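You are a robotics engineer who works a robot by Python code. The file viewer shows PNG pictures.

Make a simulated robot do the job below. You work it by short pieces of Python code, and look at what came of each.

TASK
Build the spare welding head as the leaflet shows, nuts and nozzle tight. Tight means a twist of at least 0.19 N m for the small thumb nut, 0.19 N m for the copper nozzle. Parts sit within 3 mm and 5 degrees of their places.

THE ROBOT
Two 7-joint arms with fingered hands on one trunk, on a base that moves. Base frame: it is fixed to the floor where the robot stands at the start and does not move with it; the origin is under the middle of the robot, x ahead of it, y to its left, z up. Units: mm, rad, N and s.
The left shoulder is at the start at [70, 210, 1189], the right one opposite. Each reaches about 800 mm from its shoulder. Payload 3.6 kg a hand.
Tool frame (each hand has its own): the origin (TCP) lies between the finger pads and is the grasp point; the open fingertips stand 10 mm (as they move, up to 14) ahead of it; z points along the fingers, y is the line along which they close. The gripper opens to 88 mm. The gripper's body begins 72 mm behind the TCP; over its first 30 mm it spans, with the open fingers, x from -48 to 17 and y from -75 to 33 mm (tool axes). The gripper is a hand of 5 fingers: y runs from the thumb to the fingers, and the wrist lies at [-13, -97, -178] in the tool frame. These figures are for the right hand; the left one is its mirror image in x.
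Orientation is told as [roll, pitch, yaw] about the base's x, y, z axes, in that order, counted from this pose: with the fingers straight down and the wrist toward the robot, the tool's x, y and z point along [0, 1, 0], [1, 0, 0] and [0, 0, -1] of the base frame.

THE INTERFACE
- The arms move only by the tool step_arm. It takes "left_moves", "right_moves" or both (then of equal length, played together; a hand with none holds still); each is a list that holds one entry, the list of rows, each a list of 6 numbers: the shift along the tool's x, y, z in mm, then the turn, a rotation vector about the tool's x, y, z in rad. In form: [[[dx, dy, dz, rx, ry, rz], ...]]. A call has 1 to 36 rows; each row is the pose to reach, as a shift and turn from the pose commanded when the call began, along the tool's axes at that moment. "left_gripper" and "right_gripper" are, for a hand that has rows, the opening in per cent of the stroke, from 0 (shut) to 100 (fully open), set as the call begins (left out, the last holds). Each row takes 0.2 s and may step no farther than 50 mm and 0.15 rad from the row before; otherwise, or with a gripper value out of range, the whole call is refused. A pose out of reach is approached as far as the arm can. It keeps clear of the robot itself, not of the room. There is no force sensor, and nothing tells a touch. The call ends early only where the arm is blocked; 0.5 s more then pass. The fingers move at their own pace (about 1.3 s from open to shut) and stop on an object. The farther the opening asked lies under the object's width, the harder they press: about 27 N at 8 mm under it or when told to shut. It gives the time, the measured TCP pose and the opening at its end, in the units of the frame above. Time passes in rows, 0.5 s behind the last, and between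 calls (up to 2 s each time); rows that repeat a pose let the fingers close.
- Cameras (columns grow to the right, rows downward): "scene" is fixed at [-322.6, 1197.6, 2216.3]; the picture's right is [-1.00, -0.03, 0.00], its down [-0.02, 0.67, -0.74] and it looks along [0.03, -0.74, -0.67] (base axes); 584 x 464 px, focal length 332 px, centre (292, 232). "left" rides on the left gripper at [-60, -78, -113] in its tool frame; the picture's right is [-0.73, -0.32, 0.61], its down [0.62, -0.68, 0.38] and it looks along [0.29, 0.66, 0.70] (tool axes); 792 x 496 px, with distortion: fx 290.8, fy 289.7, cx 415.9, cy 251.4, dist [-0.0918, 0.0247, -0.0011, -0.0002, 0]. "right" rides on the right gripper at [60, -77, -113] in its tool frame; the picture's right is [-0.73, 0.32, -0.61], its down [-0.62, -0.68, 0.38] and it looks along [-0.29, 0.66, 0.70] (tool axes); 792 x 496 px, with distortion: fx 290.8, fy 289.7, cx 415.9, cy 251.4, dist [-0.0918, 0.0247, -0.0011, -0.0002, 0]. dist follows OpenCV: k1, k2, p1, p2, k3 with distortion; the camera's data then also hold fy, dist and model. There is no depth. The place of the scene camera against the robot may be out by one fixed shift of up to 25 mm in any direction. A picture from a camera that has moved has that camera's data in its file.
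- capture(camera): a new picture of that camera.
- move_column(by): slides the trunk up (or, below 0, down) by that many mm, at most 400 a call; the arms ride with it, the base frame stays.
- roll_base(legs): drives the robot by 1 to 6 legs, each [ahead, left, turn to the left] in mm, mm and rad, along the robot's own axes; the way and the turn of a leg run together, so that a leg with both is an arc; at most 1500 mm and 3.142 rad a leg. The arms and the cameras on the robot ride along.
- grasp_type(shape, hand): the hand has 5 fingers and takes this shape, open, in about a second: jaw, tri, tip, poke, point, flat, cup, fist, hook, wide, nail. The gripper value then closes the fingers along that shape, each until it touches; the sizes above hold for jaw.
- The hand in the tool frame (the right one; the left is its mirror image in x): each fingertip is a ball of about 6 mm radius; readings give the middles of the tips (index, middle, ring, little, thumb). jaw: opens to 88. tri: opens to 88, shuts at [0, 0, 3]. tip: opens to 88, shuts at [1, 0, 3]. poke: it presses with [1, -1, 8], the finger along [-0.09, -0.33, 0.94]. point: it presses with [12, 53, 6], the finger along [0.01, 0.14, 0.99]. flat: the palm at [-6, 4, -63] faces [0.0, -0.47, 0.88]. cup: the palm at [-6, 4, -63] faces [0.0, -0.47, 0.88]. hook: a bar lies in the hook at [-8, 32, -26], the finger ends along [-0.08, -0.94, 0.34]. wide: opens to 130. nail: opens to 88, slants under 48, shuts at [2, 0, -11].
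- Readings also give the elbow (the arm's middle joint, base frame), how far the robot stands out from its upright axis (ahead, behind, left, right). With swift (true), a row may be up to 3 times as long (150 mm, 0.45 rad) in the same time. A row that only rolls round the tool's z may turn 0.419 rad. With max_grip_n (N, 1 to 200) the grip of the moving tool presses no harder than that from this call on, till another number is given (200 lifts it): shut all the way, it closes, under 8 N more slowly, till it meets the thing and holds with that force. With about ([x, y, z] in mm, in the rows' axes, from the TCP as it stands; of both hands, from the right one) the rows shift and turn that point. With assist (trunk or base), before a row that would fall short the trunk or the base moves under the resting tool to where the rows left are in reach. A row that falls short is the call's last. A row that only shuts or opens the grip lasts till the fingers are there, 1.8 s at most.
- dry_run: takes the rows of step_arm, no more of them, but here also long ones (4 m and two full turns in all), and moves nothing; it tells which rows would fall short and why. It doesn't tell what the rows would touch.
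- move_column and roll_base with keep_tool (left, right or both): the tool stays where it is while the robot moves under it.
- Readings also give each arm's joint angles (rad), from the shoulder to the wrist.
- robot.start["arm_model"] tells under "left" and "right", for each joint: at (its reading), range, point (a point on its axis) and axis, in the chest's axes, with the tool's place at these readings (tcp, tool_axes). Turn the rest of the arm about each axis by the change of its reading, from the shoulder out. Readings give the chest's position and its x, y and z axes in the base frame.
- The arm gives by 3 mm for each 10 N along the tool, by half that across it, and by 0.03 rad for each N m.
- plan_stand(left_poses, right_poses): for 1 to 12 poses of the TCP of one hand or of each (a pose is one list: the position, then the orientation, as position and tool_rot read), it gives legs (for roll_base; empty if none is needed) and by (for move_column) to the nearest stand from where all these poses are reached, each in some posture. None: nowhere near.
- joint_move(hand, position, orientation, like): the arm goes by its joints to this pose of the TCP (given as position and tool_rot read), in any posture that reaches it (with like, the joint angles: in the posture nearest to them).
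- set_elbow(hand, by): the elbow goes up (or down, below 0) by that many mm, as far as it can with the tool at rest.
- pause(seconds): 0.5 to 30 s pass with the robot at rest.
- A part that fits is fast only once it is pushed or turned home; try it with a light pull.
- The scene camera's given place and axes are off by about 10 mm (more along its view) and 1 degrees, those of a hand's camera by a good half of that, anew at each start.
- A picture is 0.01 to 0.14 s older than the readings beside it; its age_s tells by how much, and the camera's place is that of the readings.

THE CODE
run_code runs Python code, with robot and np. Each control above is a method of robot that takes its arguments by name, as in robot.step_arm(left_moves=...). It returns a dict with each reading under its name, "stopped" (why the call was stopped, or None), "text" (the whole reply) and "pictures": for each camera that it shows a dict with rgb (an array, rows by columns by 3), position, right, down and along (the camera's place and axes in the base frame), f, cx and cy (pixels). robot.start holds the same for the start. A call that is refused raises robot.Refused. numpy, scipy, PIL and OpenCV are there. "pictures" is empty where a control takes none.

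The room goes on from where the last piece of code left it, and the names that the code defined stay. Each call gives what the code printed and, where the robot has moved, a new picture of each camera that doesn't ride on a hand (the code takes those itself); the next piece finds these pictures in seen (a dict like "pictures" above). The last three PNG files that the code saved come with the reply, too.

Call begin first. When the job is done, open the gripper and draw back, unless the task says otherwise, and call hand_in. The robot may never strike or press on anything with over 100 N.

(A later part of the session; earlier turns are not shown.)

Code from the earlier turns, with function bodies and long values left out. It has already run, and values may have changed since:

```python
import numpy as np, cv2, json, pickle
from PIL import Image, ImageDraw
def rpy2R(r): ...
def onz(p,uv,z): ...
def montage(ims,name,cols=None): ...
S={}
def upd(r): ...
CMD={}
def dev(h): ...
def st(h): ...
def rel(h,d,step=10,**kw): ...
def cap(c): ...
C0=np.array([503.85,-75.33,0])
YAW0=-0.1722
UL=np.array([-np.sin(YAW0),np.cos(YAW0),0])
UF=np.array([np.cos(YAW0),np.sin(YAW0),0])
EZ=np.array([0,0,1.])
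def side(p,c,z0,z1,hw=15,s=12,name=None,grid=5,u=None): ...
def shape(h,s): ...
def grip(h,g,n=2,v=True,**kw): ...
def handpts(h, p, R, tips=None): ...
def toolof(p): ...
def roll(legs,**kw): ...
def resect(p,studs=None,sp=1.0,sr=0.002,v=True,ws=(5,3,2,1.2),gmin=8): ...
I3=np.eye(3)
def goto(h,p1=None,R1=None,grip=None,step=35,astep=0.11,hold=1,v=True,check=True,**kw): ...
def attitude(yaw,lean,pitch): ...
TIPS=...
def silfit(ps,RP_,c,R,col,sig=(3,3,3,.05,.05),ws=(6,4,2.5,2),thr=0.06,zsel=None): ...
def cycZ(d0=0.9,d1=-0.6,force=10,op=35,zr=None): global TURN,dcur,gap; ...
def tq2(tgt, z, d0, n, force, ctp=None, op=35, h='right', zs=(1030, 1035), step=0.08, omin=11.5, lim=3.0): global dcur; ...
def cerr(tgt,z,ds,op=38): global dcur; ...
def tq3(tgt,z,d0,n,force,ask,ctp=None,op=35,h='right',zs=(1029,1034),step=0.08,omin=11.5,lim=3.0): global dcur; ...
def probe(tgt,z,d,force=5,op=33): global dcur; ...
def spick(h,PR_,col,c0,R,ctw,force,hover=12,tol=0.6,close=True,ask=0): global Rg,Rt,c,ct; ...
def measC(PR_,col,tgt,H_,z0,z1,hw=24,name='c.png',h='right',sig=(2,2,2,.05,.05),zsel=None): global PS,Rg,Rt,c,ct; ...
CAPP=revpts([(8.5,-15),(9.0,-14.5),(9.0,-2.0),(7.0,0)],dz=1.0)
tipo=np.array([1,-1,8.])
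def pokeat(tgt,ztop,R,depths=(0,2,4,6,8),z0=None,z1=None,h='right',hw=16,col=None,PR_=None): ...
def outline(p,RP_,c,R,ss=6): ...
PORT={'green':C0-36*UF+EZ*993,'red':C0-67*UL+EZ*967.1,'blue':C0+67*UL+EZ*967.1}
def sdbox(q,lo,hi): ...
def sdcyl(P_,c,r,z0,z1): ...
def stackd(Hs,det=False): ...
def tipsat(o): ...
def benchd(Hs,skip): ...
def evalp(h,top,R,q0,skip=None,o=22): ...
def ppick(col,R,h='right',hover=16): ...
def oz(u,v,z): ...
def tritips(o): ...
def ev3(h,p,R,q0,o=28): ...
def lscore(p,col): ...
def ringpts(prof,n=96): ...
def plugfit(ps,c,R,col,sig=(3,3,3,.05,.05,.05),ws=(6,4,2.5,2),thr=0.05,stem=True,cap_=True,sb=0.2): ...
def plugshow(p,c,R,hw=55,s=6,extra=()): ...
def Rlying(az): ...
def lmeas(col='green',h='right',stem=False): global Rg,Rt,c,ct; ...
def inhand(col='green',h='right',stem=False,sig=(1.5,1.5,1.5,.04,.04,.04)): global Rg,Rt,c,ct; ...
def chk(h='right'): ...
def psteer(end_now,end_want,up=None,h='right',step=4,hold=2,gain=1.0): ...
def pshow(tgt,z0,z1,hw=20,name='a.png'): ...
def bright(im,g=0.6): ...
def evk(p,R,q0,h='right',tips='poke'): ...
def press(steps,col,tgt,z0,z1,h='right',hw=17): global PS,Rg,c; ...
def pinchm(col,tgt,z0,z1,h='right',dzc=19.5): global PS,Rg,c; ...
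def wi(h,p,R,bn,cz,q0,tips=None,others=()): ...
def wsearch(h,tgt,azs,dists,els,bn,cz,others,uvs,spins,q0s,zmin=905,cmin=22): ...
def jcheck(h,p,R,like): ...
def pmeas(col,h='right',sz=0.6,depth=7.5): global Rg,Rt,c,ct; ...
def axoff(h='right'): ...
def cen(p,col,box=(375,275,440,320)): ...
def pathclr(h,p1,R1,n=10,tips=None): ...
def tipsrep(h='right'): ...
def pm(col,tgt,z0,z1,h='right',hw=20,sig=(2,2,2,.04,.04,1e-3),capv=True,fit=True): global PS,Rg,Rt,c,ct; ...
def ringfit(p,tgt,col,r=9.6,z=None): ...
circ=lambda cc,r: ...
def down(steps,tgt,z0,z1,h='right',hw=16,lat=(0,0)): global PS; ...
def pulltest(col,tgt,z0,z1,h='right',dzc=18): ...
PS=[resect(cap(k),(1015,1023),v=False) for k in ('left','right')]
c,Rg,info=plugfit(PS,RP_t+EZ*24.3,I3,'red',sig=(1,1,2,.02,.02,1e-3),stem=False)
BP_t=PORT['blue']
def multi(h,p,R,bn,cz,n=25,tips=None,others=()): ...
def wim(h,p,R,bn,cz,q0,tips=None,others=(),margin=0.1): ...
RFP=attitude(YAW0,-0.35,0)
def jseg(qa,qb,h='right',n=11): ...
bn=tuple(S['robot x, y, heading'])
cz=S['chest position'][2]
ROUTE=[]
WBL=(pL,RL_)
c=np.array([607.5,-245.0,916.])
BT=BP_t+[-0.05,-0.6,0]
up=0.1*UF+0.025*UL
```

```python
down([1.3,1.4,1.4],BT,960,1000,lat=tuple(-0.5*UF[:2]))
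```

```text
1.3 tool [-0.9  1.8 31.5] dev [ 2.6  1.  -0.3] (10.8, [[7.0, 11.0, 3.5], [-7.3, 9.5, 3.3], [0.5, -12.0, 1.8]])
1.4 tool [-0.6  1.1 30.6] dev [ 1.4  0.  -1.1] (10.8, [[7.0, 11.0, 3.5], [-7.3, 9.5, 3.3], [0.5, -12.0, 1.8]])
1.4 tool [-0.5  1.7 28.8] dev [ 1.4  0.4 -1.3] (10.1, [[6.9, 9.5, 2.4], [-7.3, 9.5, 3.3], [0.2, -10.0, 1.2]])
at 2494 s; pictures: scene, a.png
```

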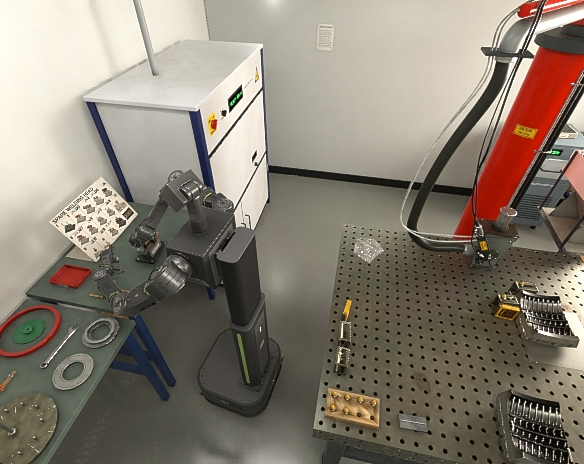

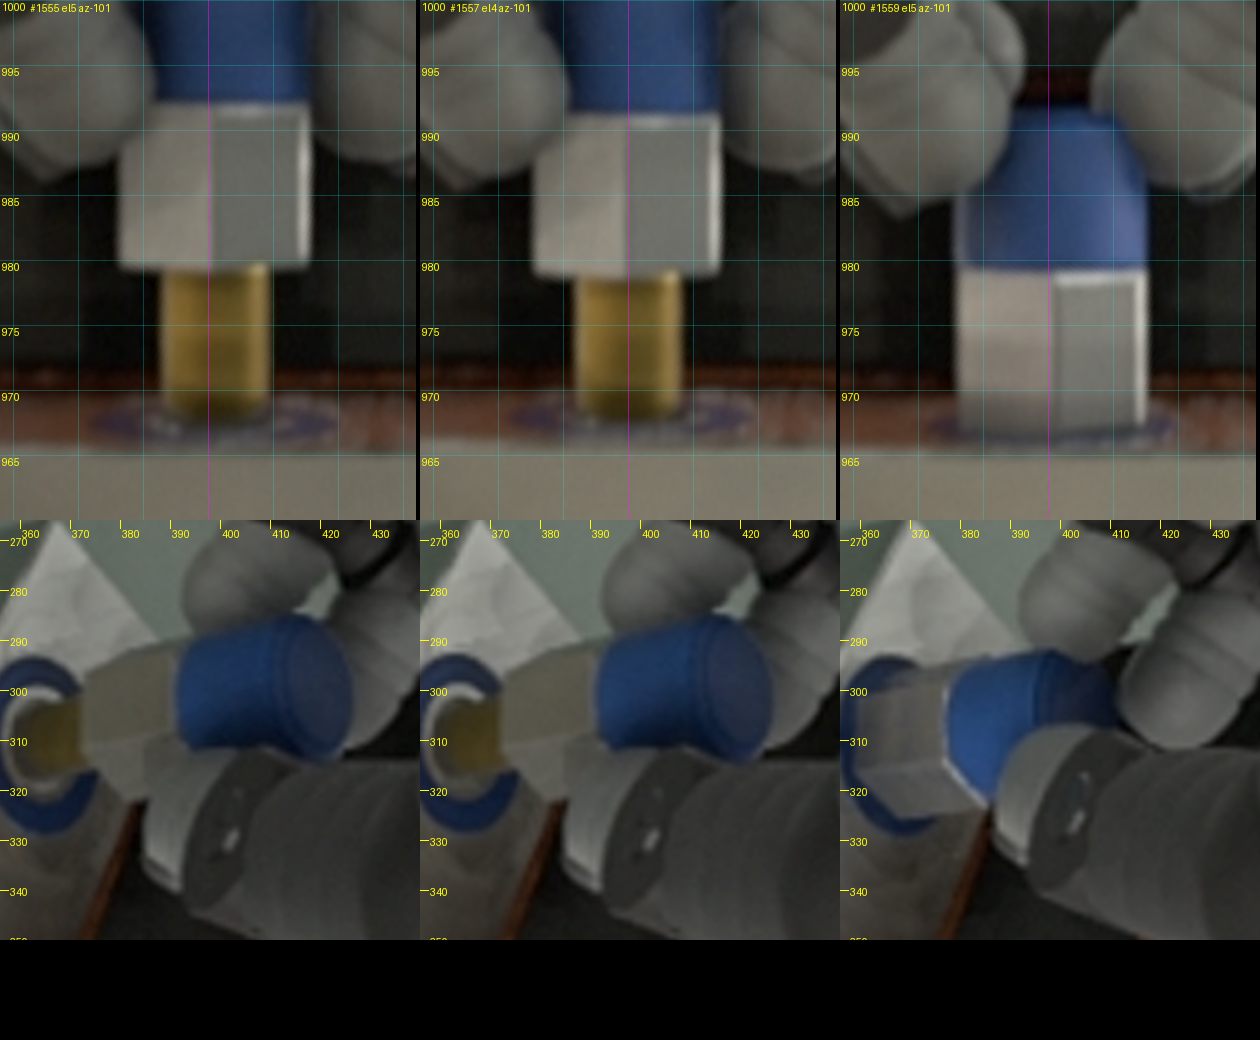

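```python
rel('right',EZ*14+UL*2,step=4,hold=0,v=False,grip=16); rel('right',EZ*25+UL*30,step=10,hold=0,v=False)
PLACED=['green','red','blue']; shape('right','poke')
RPB=attitude(YAW0,-0.38,-0.22)
print(stackd(handpts('right',BT+EZ*24.3-RPB@tipo+EZ*2,RPB,tips=TIPS['poke']),True))
goto('right',BT+EZ*50+UL*12-RPB@tipo,RPB,step=12,hold=0); chk()
goto('right',BT+EZ*35-RPB@tipo,RPB,step=6,hold=2)
PS=[resect(cap(k),(1015,1023),v=False) for k in ('left','right')]
c,Rg,info=plugfit(PS,BT+EZ*24.3,I3,'blue',sig=(1,1,2,.02,.02,1e-3),stem=False); print(c-BT,Rg[:,2],info)
t,Rr=toolof(PS[1]); print('index',t+Rr@np.array(S['right_fingertips'][0])-BT,S['right_fingertips'][0])
montage([bright(side(PS[0],BT,960,1020,hw=20,s=11),.8),bright(side(PS[1],BT,960,1020,hw=20,s=11),.8),bright(Image.fromarray(PS[0]['rgb']).crop((470,0,792,220)).resize((966,660),Image.BICUBIC),.6)],'a.png',cols=3)
```

```text
(np.float64(0.3), 'blue', 0)
t=2499 r p=[517.6, 5.4, 1022.8] r=[-0.385, -0.203, -0.091] dev=[0.7, 1.3, -2.1] [3, 1, -1] open=0.0 q=[1.85, 0.37, -2.22, 1.97, 0.65, -1.3, 1.65] cab=331
  arm-stack 102 cab 263
t=2500 r p=[513.7, -7.8, 1009.2] r=[-0.385, -0.203, -0.093] dev=[-1.2, -0.0, -0.7] [3, 1, -3] open=0.0 q=[1.82, 0.39, -2.25, 1.97, 0.6, -1.29, 1.66] cab=321
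[ 0.04  0.39 25.48] [0.   0.02 1.  ] {'n': [88, 78], 'inl': 134, 'med': 0.29, 'bias': 0.02}
index [-1.05  4.1  38.92] [2.2, -0.5, 2.2]
at 2501 s; pictures: scene
```

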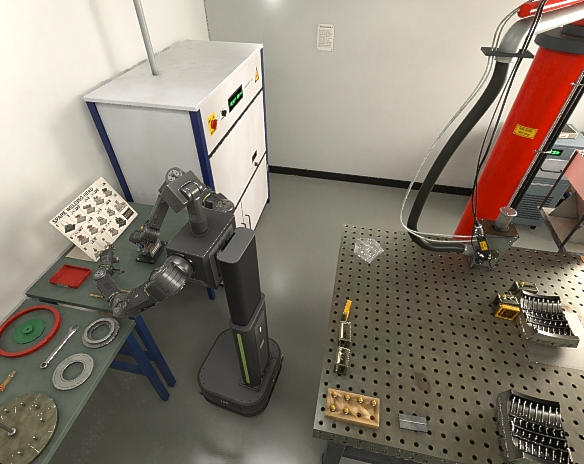

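```python
rel('right',np.array([0.9,-2.8,-3.0]),step=3,hold=2,v=False)
PS=[resect(cap(k),(1015,1023),v=False) for k in ('left','right')]
t,Rr=toolof(PS[1]); print('index',t+Rr@np.array(S['right_fingertips'][0])-BT,S['right_fingertips'][0],dev('right')[0])
montage([bright(side(PS[0],BT,960,1020,hw=20,s=11),.8),bright(side(PS[1],BT,960,1020,hw=20,s=11),.8)],'a.png',cols=2)
bright(Image.fromarray(PS[0]['rgb']).crop((470,0,792,220)).resize((966,660),Image.BICUBIC),.6).save('b.png')
```

```text
index [ 1.28  1.74 36.33] [2.2, -0.5, 2.2] [ 0.33  0.77 -0.72]
at 2501 s; pictures: scene, a.png, b.png
```

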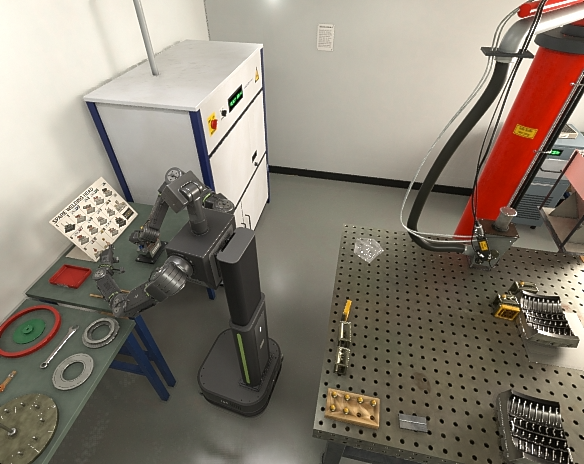

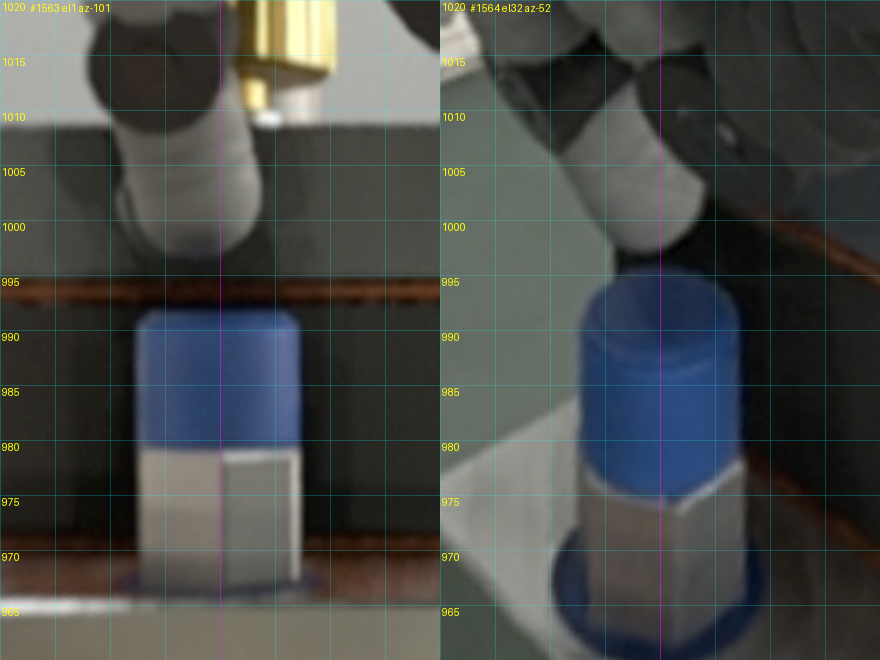

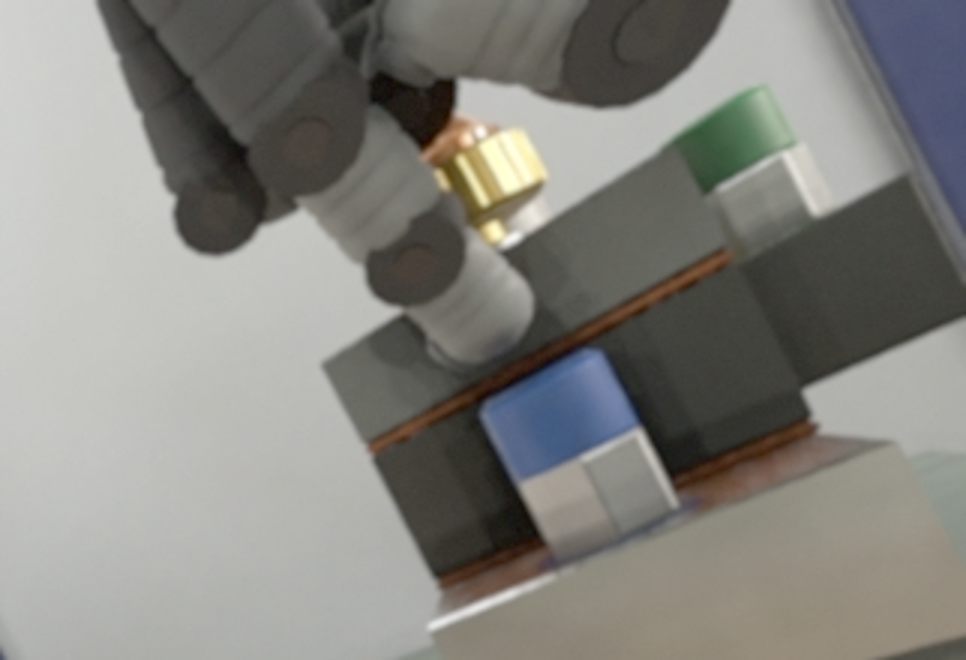

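```python
c=BT+EZ*24.6; Rg=I3.copy()
press([(-1.6,0.1,-4.5),(0,0,-2),(0,0,-2),(0,0,-2),(0,0,-1.0)],'blue',BT,960,1010); print(st('right'))
rel('right',EZ*20+UL*3,step=6,hold=1,v=False)
PS=[resect(cap(k),(1015,1023),v=False) for k in ('left','right')]
c,Rg,info=plugfit(PS,BT+EZ*24.3,I3,'blue',sig=(1,1,2,.02,.02,1e-3),stem=False); print('after',c-BT,Rg[:,2],info)
```

```text
(-1.6, 0.1, -4.5) top [ 0.1 -0.3 25.1] [ 0.01 -0.07] 131 dev [-0.1  0.6 -0.6] [2.2, -0.5, 2.2]
(0, 0, -2) top [ 0.3 -0.7 25. ] [ 0.   -0.07] 125 dev [ 0.   1.6 -0.1] [2.0, 0.6, 3.7]
(0, 0, -2) top [ 0.  -0.1 25.3] [ 0.01 -0.04] 135 dev [-0.4  0.6  2.8] [3.0, -0.3, 1.9]
(0, 0, -2) top [-0.2  0.2 25.4] [ 0.   -0.03] 136 dev [-0.1  0.5  4.6] [3.0, -0.3, 1.9]
(0, 0, -1.0) top [-0.1  0.2 25.4] [ 0.   -0.02] 135 dev [-0.2  0.8  5.8] [1.6, -0.5, 3.5]
t=2504 r p=[514.0, -9.7, 1001.2] r=[-0.39, -0.212, -0.093] dev=[-0.2, 0.8, 5.8] [-2, -8, -4] open=0.0 q=[1.81, 0.38, -2.27, 1.96, 0.58, -1.28, 1.68] cab=328
after [-0.08  0.52 25.59] [0.   0.03 1.  ] {'n': [82, 77], 'inl': 130, 'med': 0.3, 'bias': 0.08}
at 2506 s; pictures: scene, a.png
```

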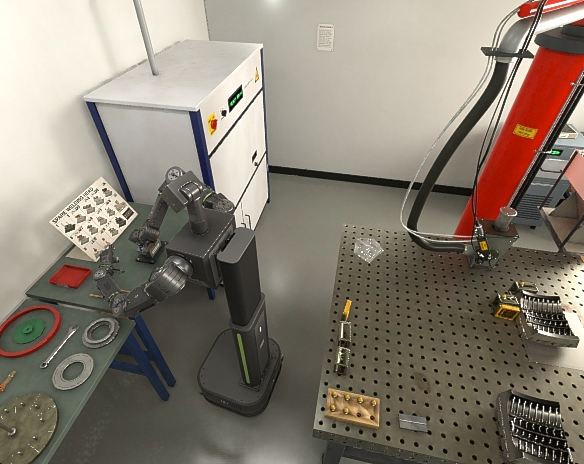

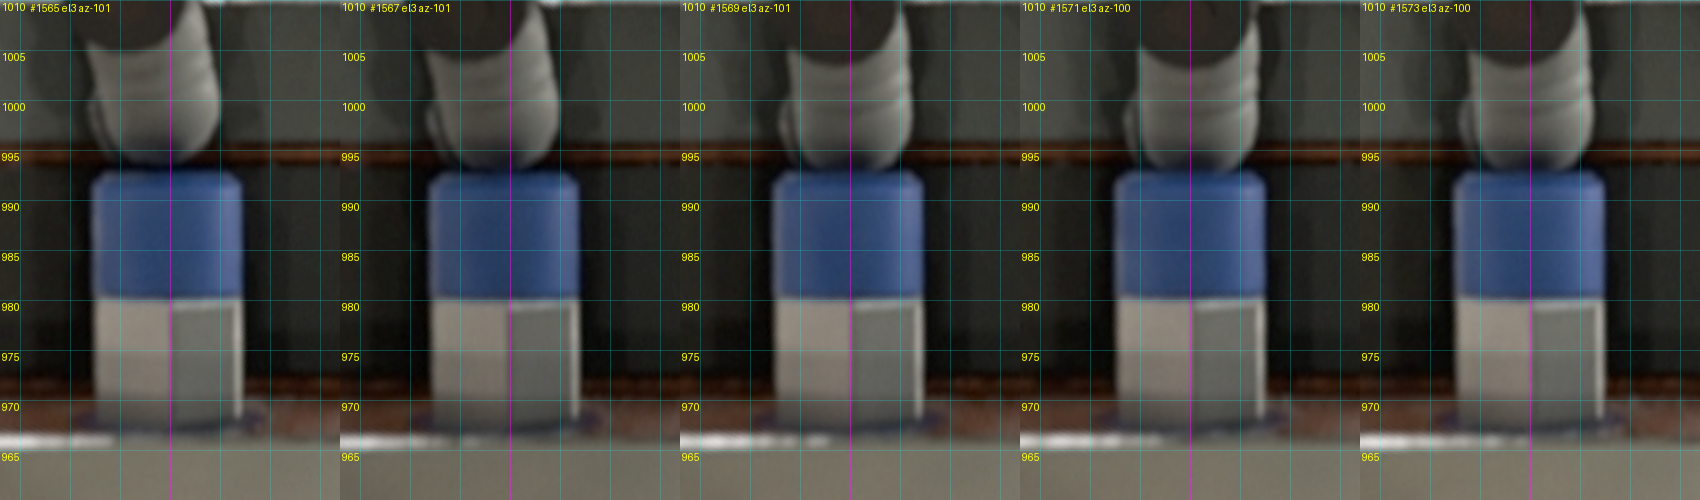

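```python
rel('right',EZ*20+UL*28,step=12,hold=0,v=False); shape('right','tip'); grip('right',23/0.88,n=2,max_grip_n=20)
RT3=attitude(YAW0,-0.55,-0.1); PC=np.array([0.0,-0.7,2.4]); capc=BT+EZ*19.5
print(stackd(handpts('right',capc-RT3@PC,RT3,tips=tipsat(24)),True))
goto('right',capc-RT3@PC+EZ*30+UL*12,RT3,step=12,hold=0); chk(); goto('right',capc-RT3@PC+EZ*12,RT3,step=8,hold=2)
c=BT+EZ*25; Rg=I3.copy(); e=pinchm('blue',BT,960,1020,dzc=19)
rel('right',e*[0.8,0.8,1],step=4,hold=2,v=False); e=pinchm('blue',BT,960,1010,dzc=19)
if np.linalg.norm(e[:2])>0.9: rel('right',e*0.8,step=4,hold=2,v=False); e=pinchm('blue',BT,960,1010,dzc=19)
bright(Image.fromarray(PS[0]['rgb']).crop((470,0,792,220)).resize((966,660),Image.BICUBIC),.6).save('b.png')
```

```text
open 23.7 [[0.5, 18.1, 3.6], [-8.0, -2.9, -38.3], [-21.1, -5.5, -45.9], [-30.1, -7.0, -51.4], [0.9, -17.9, 1.9]] dev [ 1.   0.3 -1.7]
(np.float64(0.2), 'nutL', 23)
t=2510 r p=[519.3, 4.5, 1017.3] r=[-0.551, -0.087, -0.119] dev=[1.3, 1.4, -1.4] [1, -2, 1] open=23.9 q=[1.89, 0.2, -2.28, 1.84, 0.87, -1.34, 1.54] cab=379
  arm-stack 101 cab 309
t=2512 r p=[516.3, -7.8, 1000.3] r=[-0.552, -0.085, -0.124] dev=[0.3, 0.9, -0.4] [0, 0, -4] open=23.9 q=[1.86, 0.22, -2.32, 1.84, 0.82, -1.31, 1.57] cab=375
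top [-0.2  0.8 25.5] 128 e [  0.1  -0.  -10.9] tips [[18.4, -1.7, 31.4], [-17.3, 3.1, 28.4]] o 23.9 dev [ 0.3  0.9 -0.4]
top [ 0.4 -0.4 24.6] 108 e [ 0.9 -1.1 -0.7] tips [[18.2, -1.8, 20.2], [-17.6, 3.0, 17.2]] o 23.9 dev [-1.1  1.1 -1.1]
top [ 0.1  0.2 24.8] 140 e [-0.8  0.5  0.5] tips [[19.6, -2.8, 19.3], [-16.2, 2.1, 16.3]] o 23.9 dev [ 0.4  0.3 -1.2]
at 2513 s; pictures: scene, a.png, b.png
```

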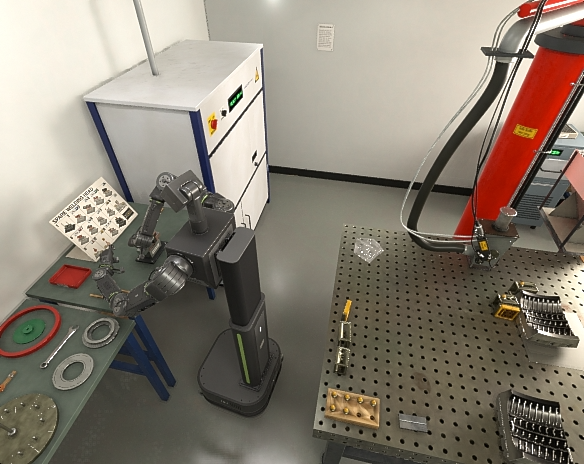

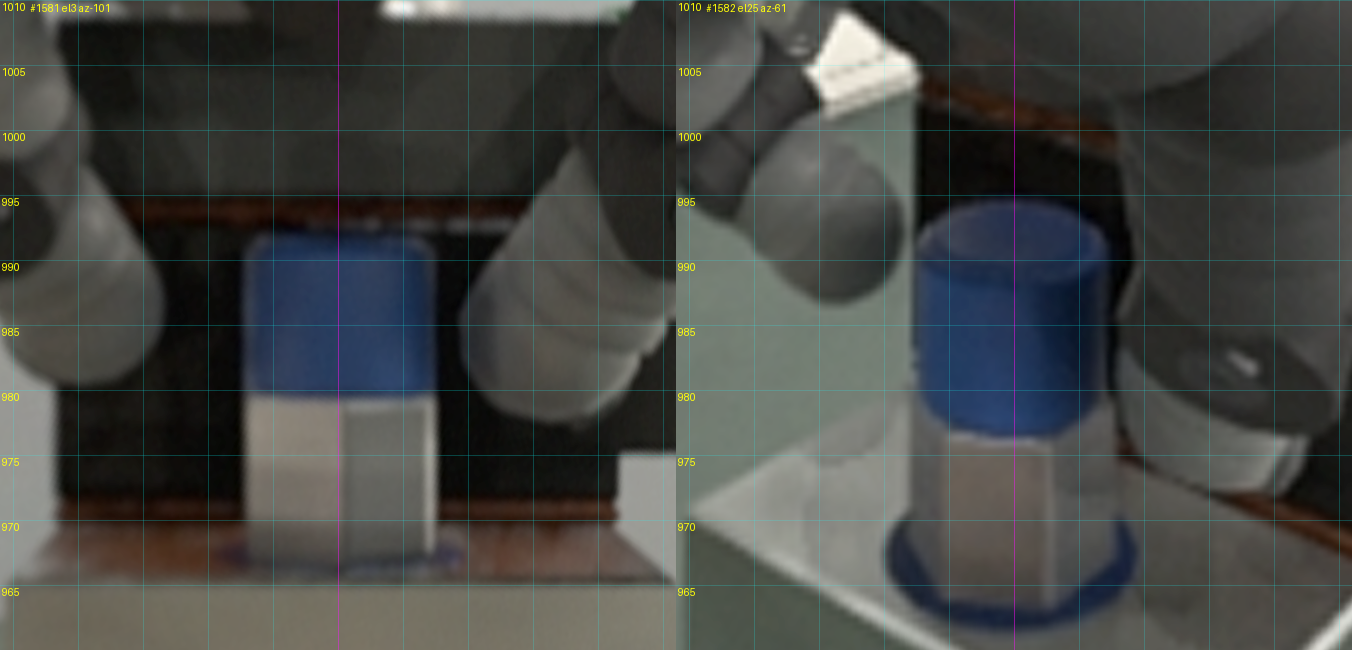

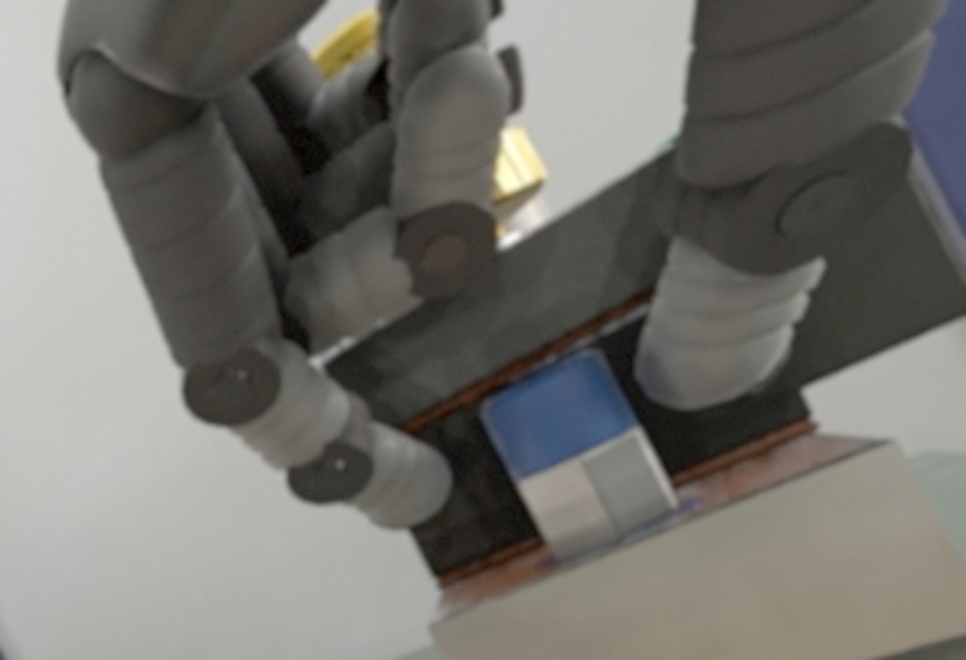

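```python
rel('right',-1.7*UF+EZ*1.0,step=3,hold=2,v=False)
pulltest('blue',BT,960,1005,dzc=19)
rel('right',EZ*1.5,step=2,hold=1,v=False); a_=Image.open('a.png').copy(); pinchm('blue',BT,960,1005,dzc=19); im4=bright(side(PS[0],BT,960,1005,hw=18,s=12),.8)
a_.paste(im4,(3*432,0)); a_.save('a.png')
```

```text
open 13.9 [[1.8, 11.5, 3.3], [-7.0, -3.1, -44.9], [-21.3, -6.0, -51.2], [-31.4, -6.0, -55.6], [-0.4, -11.5, 2.3]] dev [ 0.2 -0.9 -2.1]
top [-0.1  0.6 25.2] 116 e [ 0.7  0.6 -0.3] tips [[11.5, -0.4, 19.6], [-11.6, 1.1, 19.6]] o 13.9 dev [ 0.2 -0.9 -2.1]
top [-0.   0.6 25.1] 124 e [ 0.7  0.9 -0.9] tips [[11.6, -0.7, 20.1], [-11.2, 2.3, 19.4]] o 13.5 dev [-0.7 -0.1 -1.8]
top [-0.   0.8 25.4] 111 e [ 0.8  1.1 -2.4] tips [[11.5, -0.8, 21.8], [-11.3, 2.3, 21.2]] o 13.4 dev [-0.4  0.  -1. ]
top [-0.1  0.7 25.3] 126 e [ 0.7  0.9 -4. ] tips [[11.6, -0.7, 23.4], [-11.2, 2.3, 22.7]] o 13.7 dev [ 1.3  0.6 -1.2]
at 2517 s; pictures: scene, a.png
```

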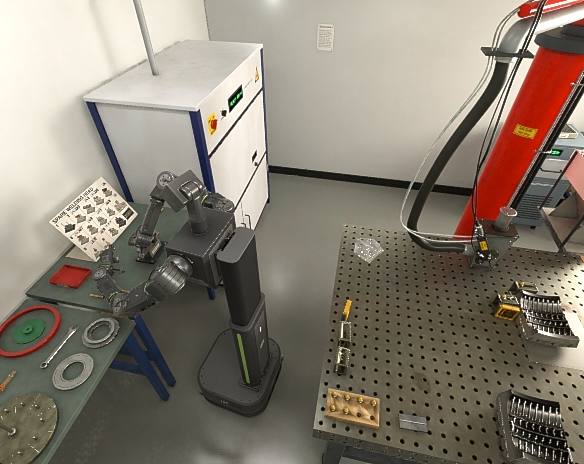

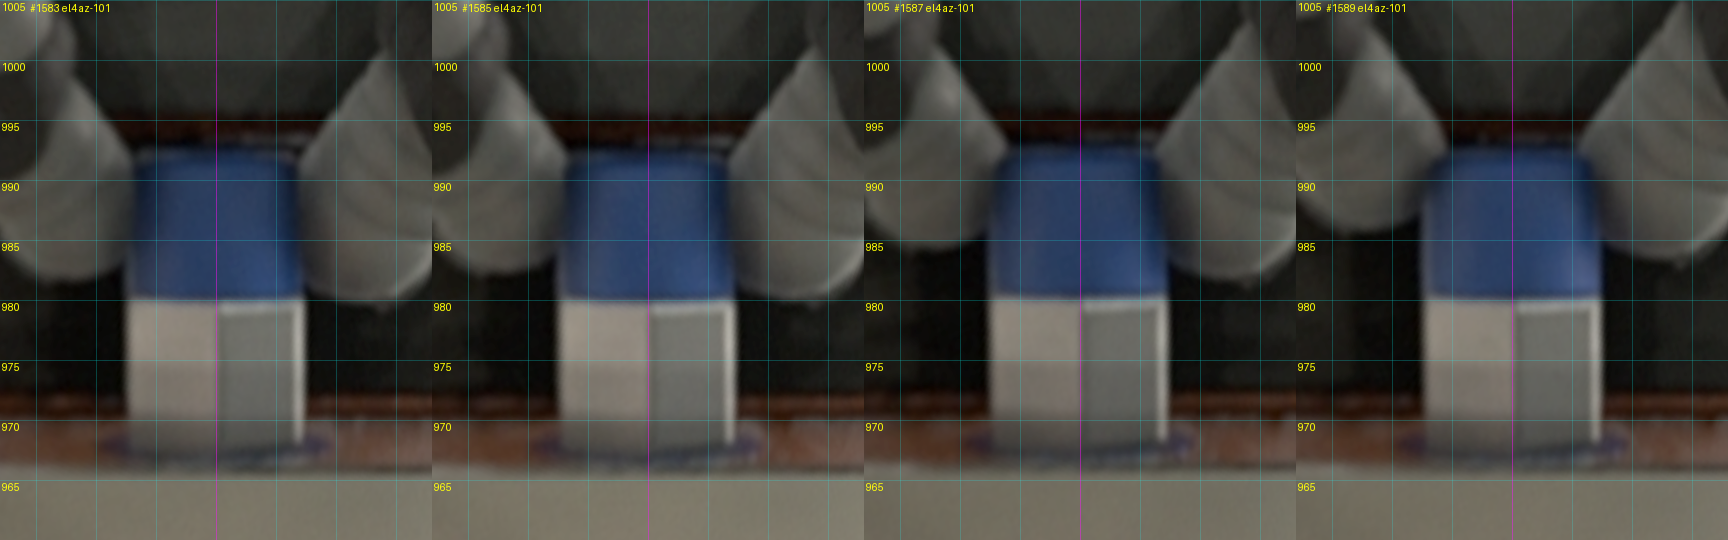

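```python
grip('right',24/0.88,n=2,max_grip_n=200); rel('right',EZ*18+UL*4,step=6,hold=0,v=False); rel('right',EZ*40+UL*25-UF*10,step=12,hold=0,v=False)
# withdraw the left hand first
for loc,R in ((WBL[0]+[-10,70,40],WBL[1]),(np.array([570,200,1050.]),rpy2R([-0.3,-0.8,-0.7]))):
    pc=pathclr('left',loc,R); print(pc); assert pc[0]>35 and pc[1]>25 and pc[2]>915
    goto('left',loc,R,step=30,hold=0)
goto('left',None,None,hold=1,v=False); print(st('right'))
pl=cap('left'); pr=cap('right'); montage([Image.fromarray(pl['rgb']),Image.fromarray(pr['rgb'])],'a.png')
```

```text
open 24.9 [[-0.4, 18.8, 3.4], [-7.2, -3.5, -40.6], [-21.2, -6.5, -46.9], [-31.0, -6.9, -52.3], [0.3, -17.8, 1.8]] dev [ 1.   0.7 -0.3]
[ 90.3  75.5 945.8]
t=2524 l p=[626.6, 94.0, 1008.8] r=[-0.311, -0.853, -1.057] dev=[2.3, -1.8, -1.3] [5, 0, -1] open=37.0 q=[0.74, 0.52, -0.89, 1.31, 2.4, -0.45, -1.36]
[136.9  82.5 985.8]
t=2525 l p=[570.4, 200.8, 1050.9] r=[-0.299, -0.8, -0.701] dev=[0.4, 0.8, 0.9] [1, 0, 0] open=37.0 q=[0.78, 1.05, -1.21, 2.03, 2.52, 0.31, -1.2]
t=2527 r p=[509.3, 22.3, 1053.0] r=[-0.551, -0.083, -0.123] dev=[-0.8, 1.3, -0.1] [1, 2, -3] open=24.9 q=[1.96, 0.2, -2.22, 1.9, 0.96, -1.39, 1.52] cab=382
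at 2527 s; pictures: scene, a.png
```

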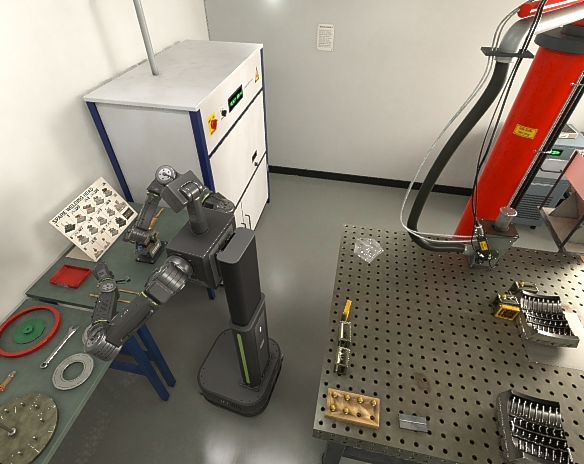

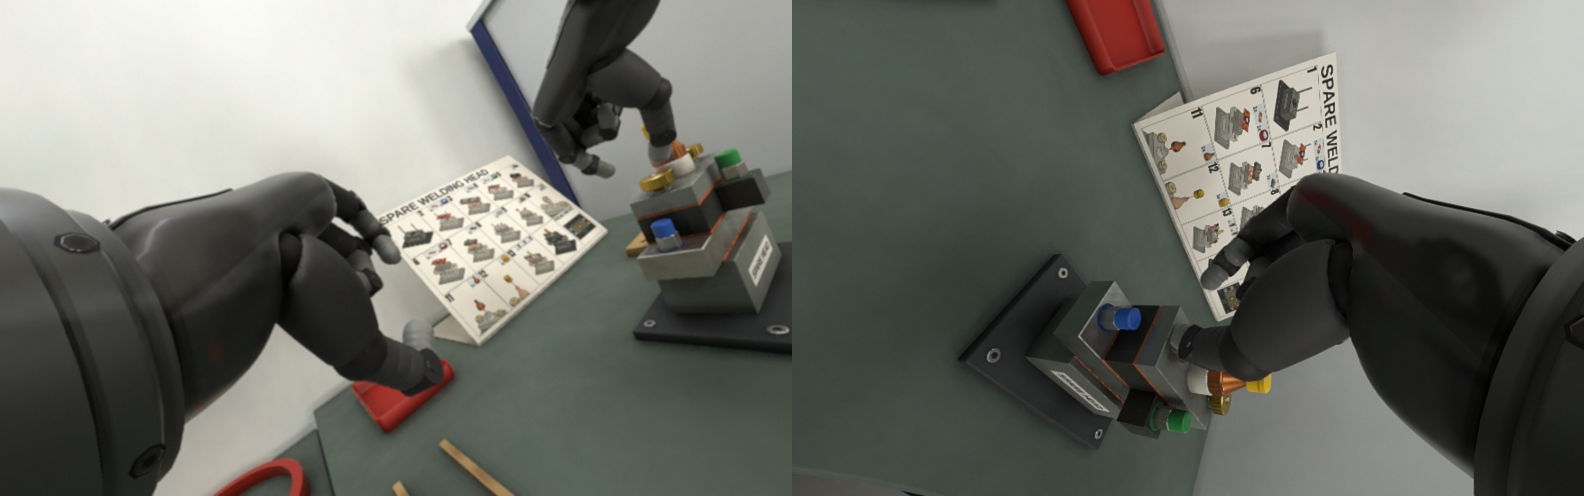

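```python
qq=np.array(S['right_joint angles']); RT_list=[((470,15,1085),attitude(YAW0+0.2,-0.45,-0.15)),((420,-50,1110),attitude(0.3,-0.35,-0.25)),((395,-150,1090),attitude(0.3,-0.3,-0.3)),((405,-185,1040),attitude(0.35,-0.4,-0.4))]
for loc,R in RT_list:
    loc=np.array(loc,float); d=wim('right',loc,R,bn,cz,qq)[0]; pc=pathclr('right',loc,R,tips=tipsat(26)); print(loc,d,pc); qq=np.array(d['q'])
    assert pc[0]>25 and d['cab']>70 and d['e']<3
    goto('right',loc,R,step=25,hold=0); chk()
goto('right',None,None,hold=1,v=False)
pr=cap('right'); Image.fromarray(pr['rgb']).resize((1584,992),Image.BICUBIC).save('a.png')
```

```text
[ 470.   15. 1085.] {'e': 0.0, 'q': [2.06, 0.45, -2.23, 2.21, 0.76, -1.26, 1.49], 'H': 64, 'A': 160, 'cab': 244, 'leaf': 340} [  41.7   92.6 1042.8]
t=2528 r p=[468.9, 16.3, 1083.6] r=[-0.457, -0.141, 0.092] dev=[-1.1, 1.3, -1.4] [-2, -6, -2] open=24.9 q=[2.1, 0.41, -2.26, 2.22, 0.78, -1.25, 1.54] cab=326
  arm-stack 163 cab 254
[ 420.  -50. 1110.] {'e': 4.4, 'q': [2.29, 0.99, -2.47, 2.41, 0.54, -0.78, 1.16], 'H': 68, 'A': 176, 'cab': 124, 'leaf': 388} [  62.6  148.6 1073.7]
Traceback (most recent call last):
  File "code432", line 4, in <module>
    assert pc[0]>25 and d['cab']>70 and d['e']<3
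           ^^^^^^^^^^^^^^^^^^^^^^^^^^^^^^^^^^^^^
AssertionError
at 2528 s; pictures: scene
```

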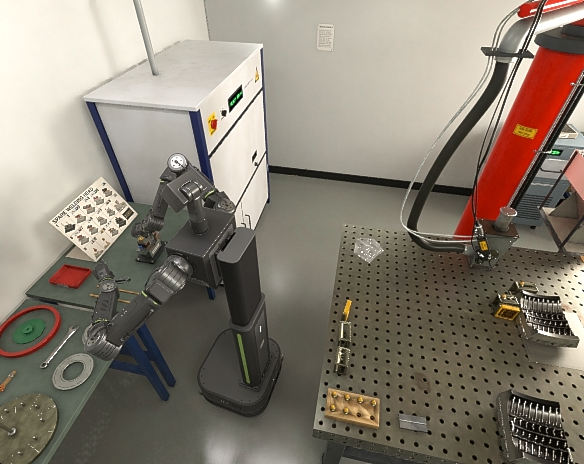

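```python
ps=cap('scene'); print([onz(ps,np.array(u,float),800).round() for u in ((342,226),(313,432))])
roll([[-120.,0.,0.]]); bn=tuple(S['robot x, y, heading']); print(st('right')); chk()
qq=np.array(S['right_joint angles'])
loc,R=np.array([390,-120,1030.]),attitude(0.25,-0.45,-0.35); d=wim('right',loc,R,bn,cz,qq)[0]; pc=pathclr('right',loc,R,tips=tipsat(26)); print(d,pc)
assert pc[0]>25 and d['cab']>70 and d['e']<3
goto('right',loc,R,step=25,hold=2); chk()
pr=cap('right'); Image.fromarray(pr['rgb']).resize((1584,992),Image.BICUBIC).save('a.png')
```

```text
[array([-591., -444.,  800.]), array([-388.,  764.,  800.])]
base [-92.0, 282.5, -0.298] None
left cmd-meas [ 2.52  1.09 -0.5 ] [-0.54  4.07  3.95] rms 0.41803232840390164
right cmd-meas [ 2.   -2.04 -1.51] [-0.17  4.93  0.05] rms 0.4438988268732703
t=2529 r p=[353.0, 53.4, 1085.2] r=[-0.457, -0.139, 0.092] dev=[-2.0, 2.0, 1.5] [0, -5, 0] open=24.9 q=[2.1, 0.41, -2.26, 2.21, 0.78, -1.25, 1.54] cab=338
  arm-stack 258 cab 271
{'e': 0.0, 'q': [1.89, 1.01, -2.38, 1.96, 0.03, -0.53, 1.3], 'H': 59, 'A': 165, 'cab': 134, 'leaf': 367} [  57.3  147.  1015.4]
t=2532 r p=[389.9, -119.6, 1031.0] r=[-0.477, -0.32, 0.41] dev=[-0.1, 0.4, 1.0] [1, -6, 2] open=24.9 q=[1.76, 1.08, -2.2, 1.98, 0.14, -0.55, 1.1] cab=194
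  arm-stack 167 cab 124
at 2532 s; pictures: scene, a.png
```

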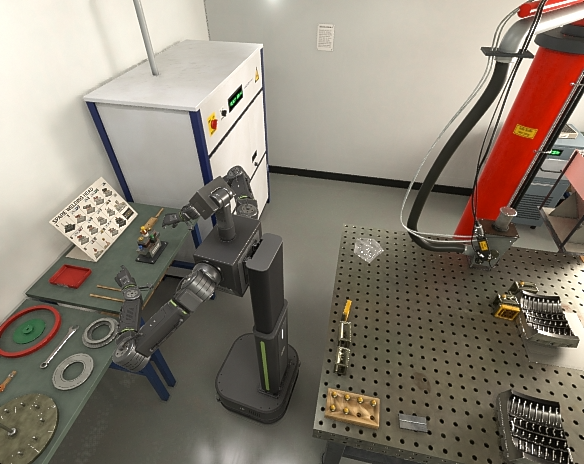

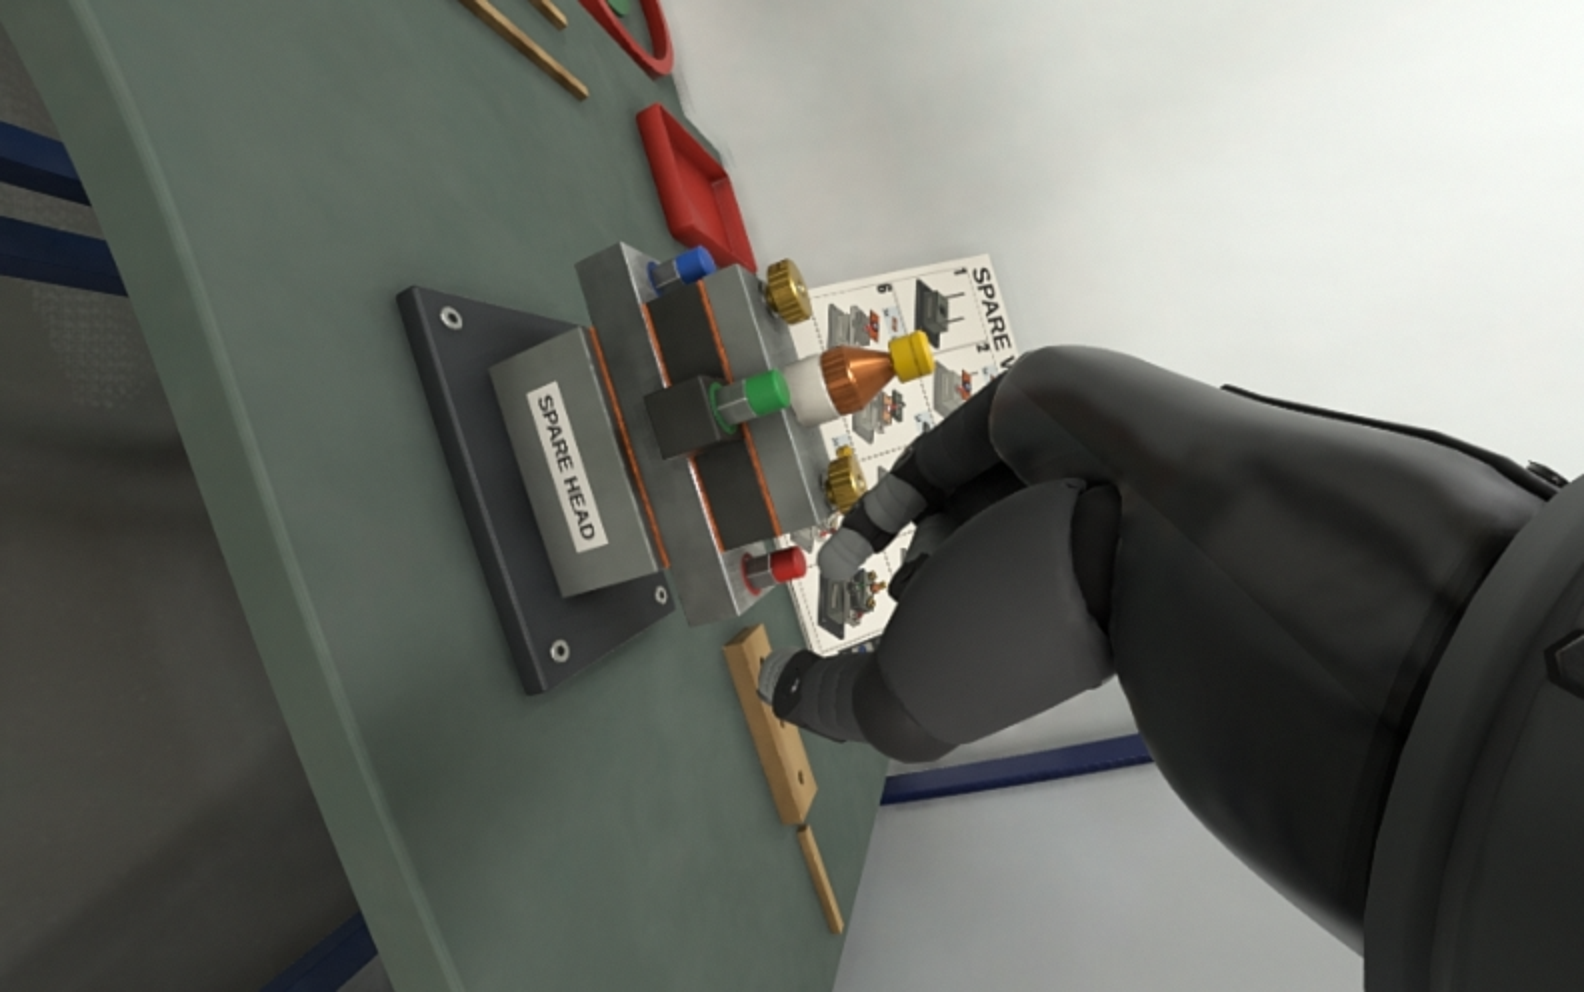

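```python
pr=resect(pr,(1015,1023),v=True)
im1=side(pr,C0,935,1080,hw=95,s=6,u=-UL,grid=10); im1.save('a.png')
for col in ('green','red','blue'):
    cc,RR_,info=plugfit([pr],PORT[col]+EZ*24.3,I3,col,sig=(.4,.4,2,.01,.01,1e-3),stem=False); print(col,(cc-PORT[col]).round(1),info)
cc,RR_,info=silfit([pr],CAPP,C0+EZ*1069.2,I3,'yellow',sig=(.4,.4,3,.01,.01)); print('cap',cc-C0,info)
s0=Image.fromarray(robot.start['pictures']['scene']['rgb']); s1=Image.fromarray(cap('scene')['rgb'])
box=(0,165,230,440); montage([s.crop(box).resize((805,962),Image.BICUBIC) for s in (s0,s1)],'b.png')
```

```text
resect right [ 1.08 -0.22  0.98] [-4.34 -1.64  1.81] {'n': 465, 'inl': 307, 'med': 0.33, 'bias': 0.33}
green [ 0.1 -0.3 24.1] {'n': [57], 'inl': 57, 'med': 0.17, 'bias': -0.36}
red [-0.1 -0.6 24.5] {'n': [49], 'inl': 47, 'med': 0.23, 'bias': -0.47}
blue [ 0.  -0.1 25. ] {'n': [38], 'inl': 37, 'med': 0.08, 'bias': -0.05}
cap [   0.07   -0.04 1069.28] {'n': [54], 'inl': 39, 'med': 0.23, 'bias': -0.75}
at 2532 s; pictures: a.png, b.png
```

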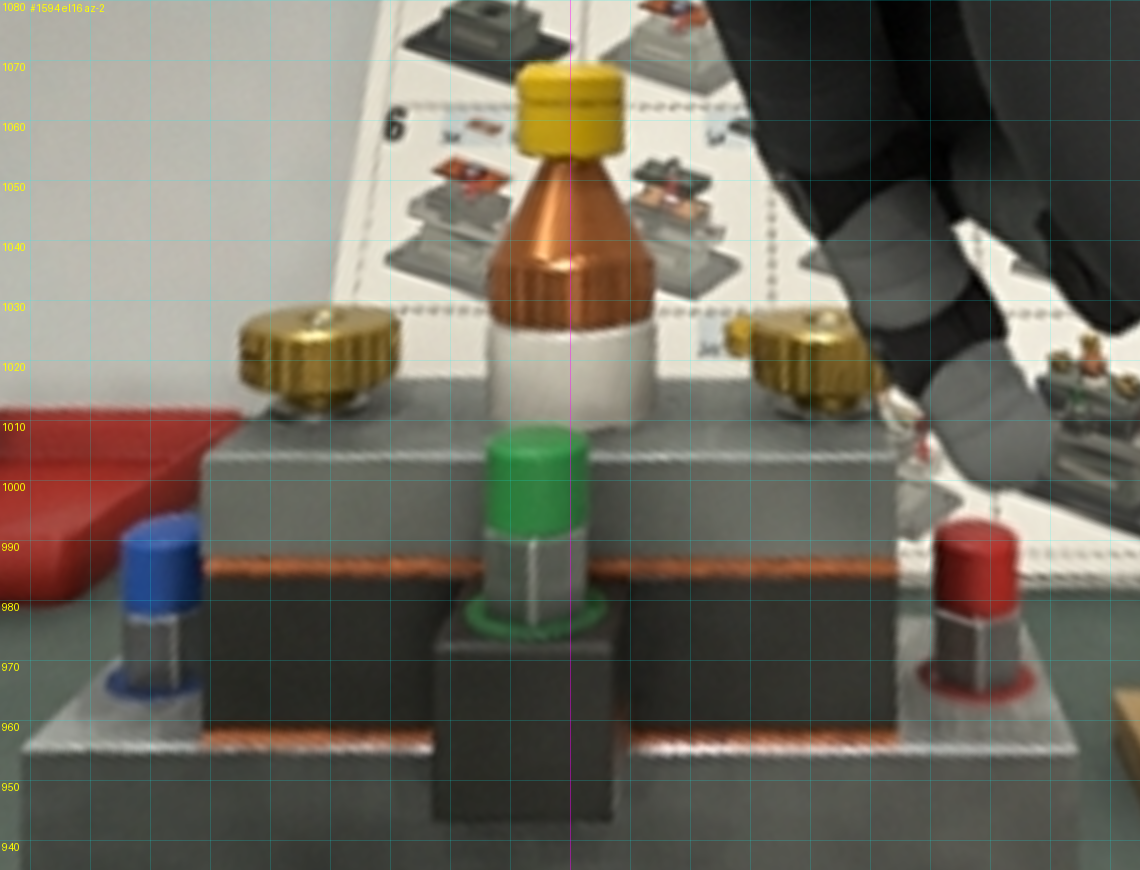

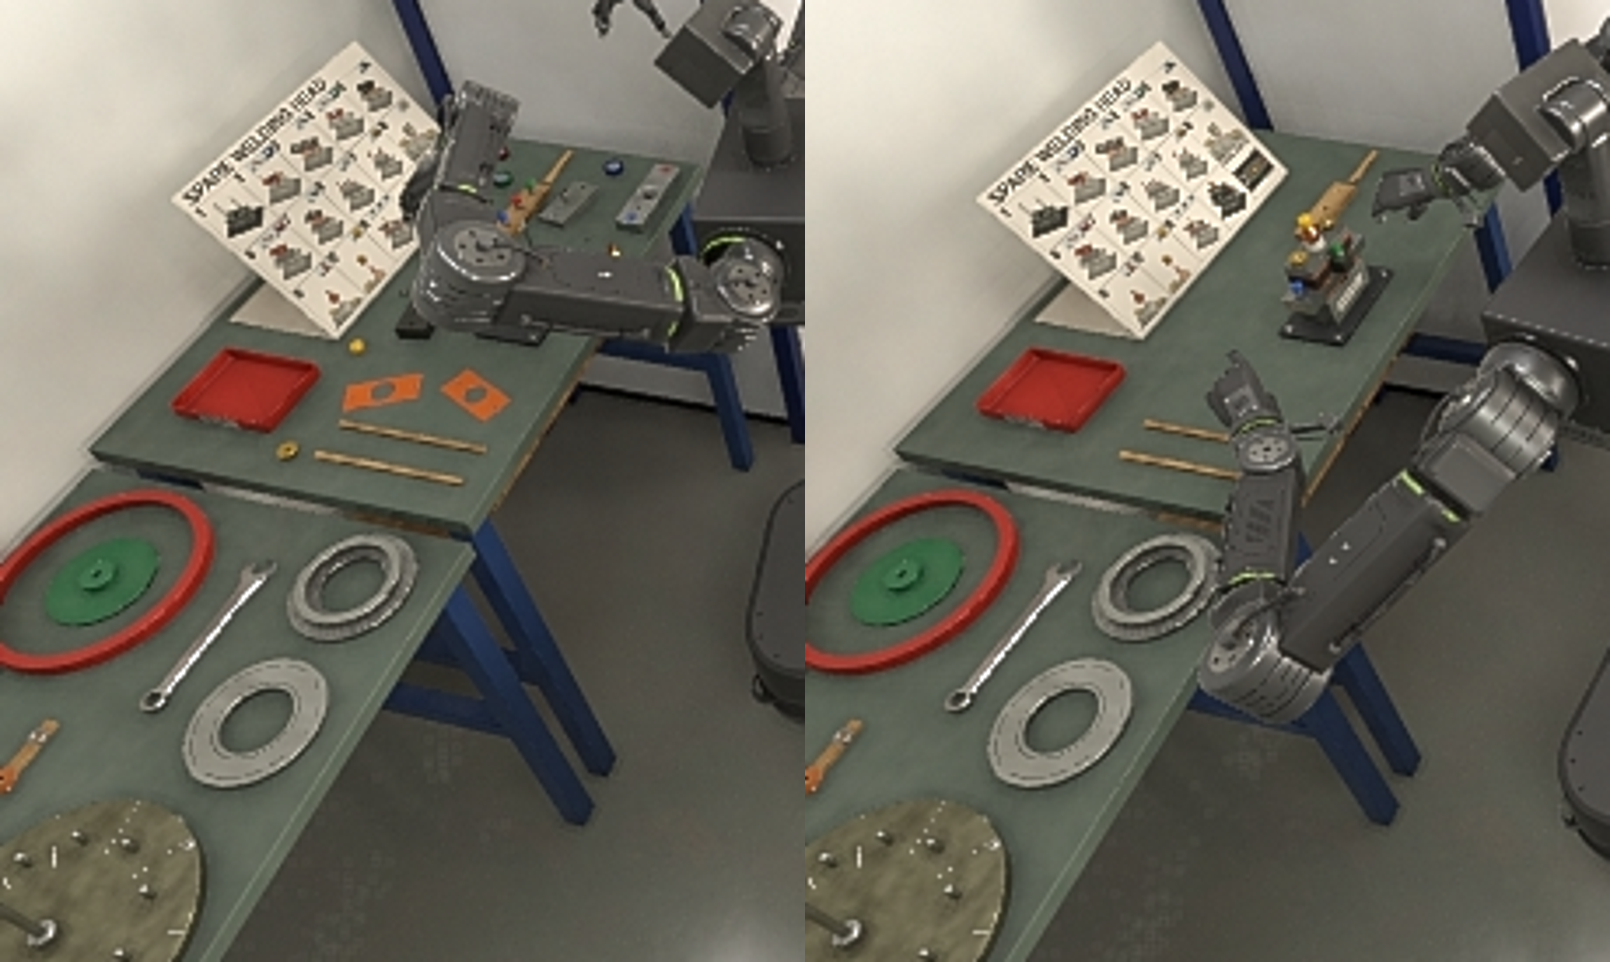

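```python
loc,R=np.array([325,-100,1065.]),CMD['right'][1]; d=wim('right',loc,R,bn,cz,S['right_joint angles'])[0]; print(d); assert d['cab']>70 and d['e']<3
goto('right',loc,R,step=25,hold=0); chk()
grip('right',100,n=3); grip('left',100,n=3)
for h in ('left','right'): print(st(h), round(stackd(handpts(h,*CMD[h],tips=np.array(S[h+'_fingertips'])))))
upd(robot.pause(seconds=3)); pr=resect(cap('right'),(1015,1023),v=False)
montage([Image.fromarray(pr['rgb']),side(pr,C0,935,1080,hw=95,s=3.4,u=-UL,grid=10)],'a.png')
```

```text
{'e': 0.0, 'q': [1.89, 1.27, -2.24, 2.26, 0.24, -0.67, 0.95], 'H': 123, 'A': 236, 'cab': 103, 'leaf': 443}
t=2533 r p=[322.9, -99.2, 1064.7] r=[-0.477, -0.319, 0.411] dev=[-2.1, 0.8, -0.3] [0, -5, 3] open=24.9 q=[1.86, 1.3, -2.2, 2.28, 0.25, -0.68, 0.92] cab=169
  arm-stack 239 cab 102
open 82.2 [[-0.6, 48.9, 2.3], [-7.2, -3.5, -40.6], [-21.5, -6.1, -45.9], [-31.0, -7.4, -52.3], [-0.4, -50.1, 0.9]] dev [-1.9  1.2 -0.1]
open 81.3 [[-0.8, 47.1, 2.3], [6.8, -3.6, -39.9], [20.9, -5.3, -46.6], [29.9, -6.7, -51.7], [0.4, -50.6, 1.5]] dev [ 1.1 -0.9  0.4]
t=2545 l p=[458.2, 234.8, 1052.4] r=[-0.296, -0.799, -0.702] dev=[1.1, -0.9, 0.4] [4, 0, -1] open=81.3 q=[0.79, 1.06, -1.22, 2.03, 2.53, 0.3, -1.2] 229
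t=2545 r p=[323.1, -98.8, 1064.9] r=[-0.477, -0.319, 0.411] dev=[-1.9, 1.2, -0.1] [0, -5, 3] open=82.2 q=[1.86, 1.3, -2.2, 2.28, 0.25, -0.68, 0.92] cab=172 104
at 2548 s; pictures: scene, a.png
```

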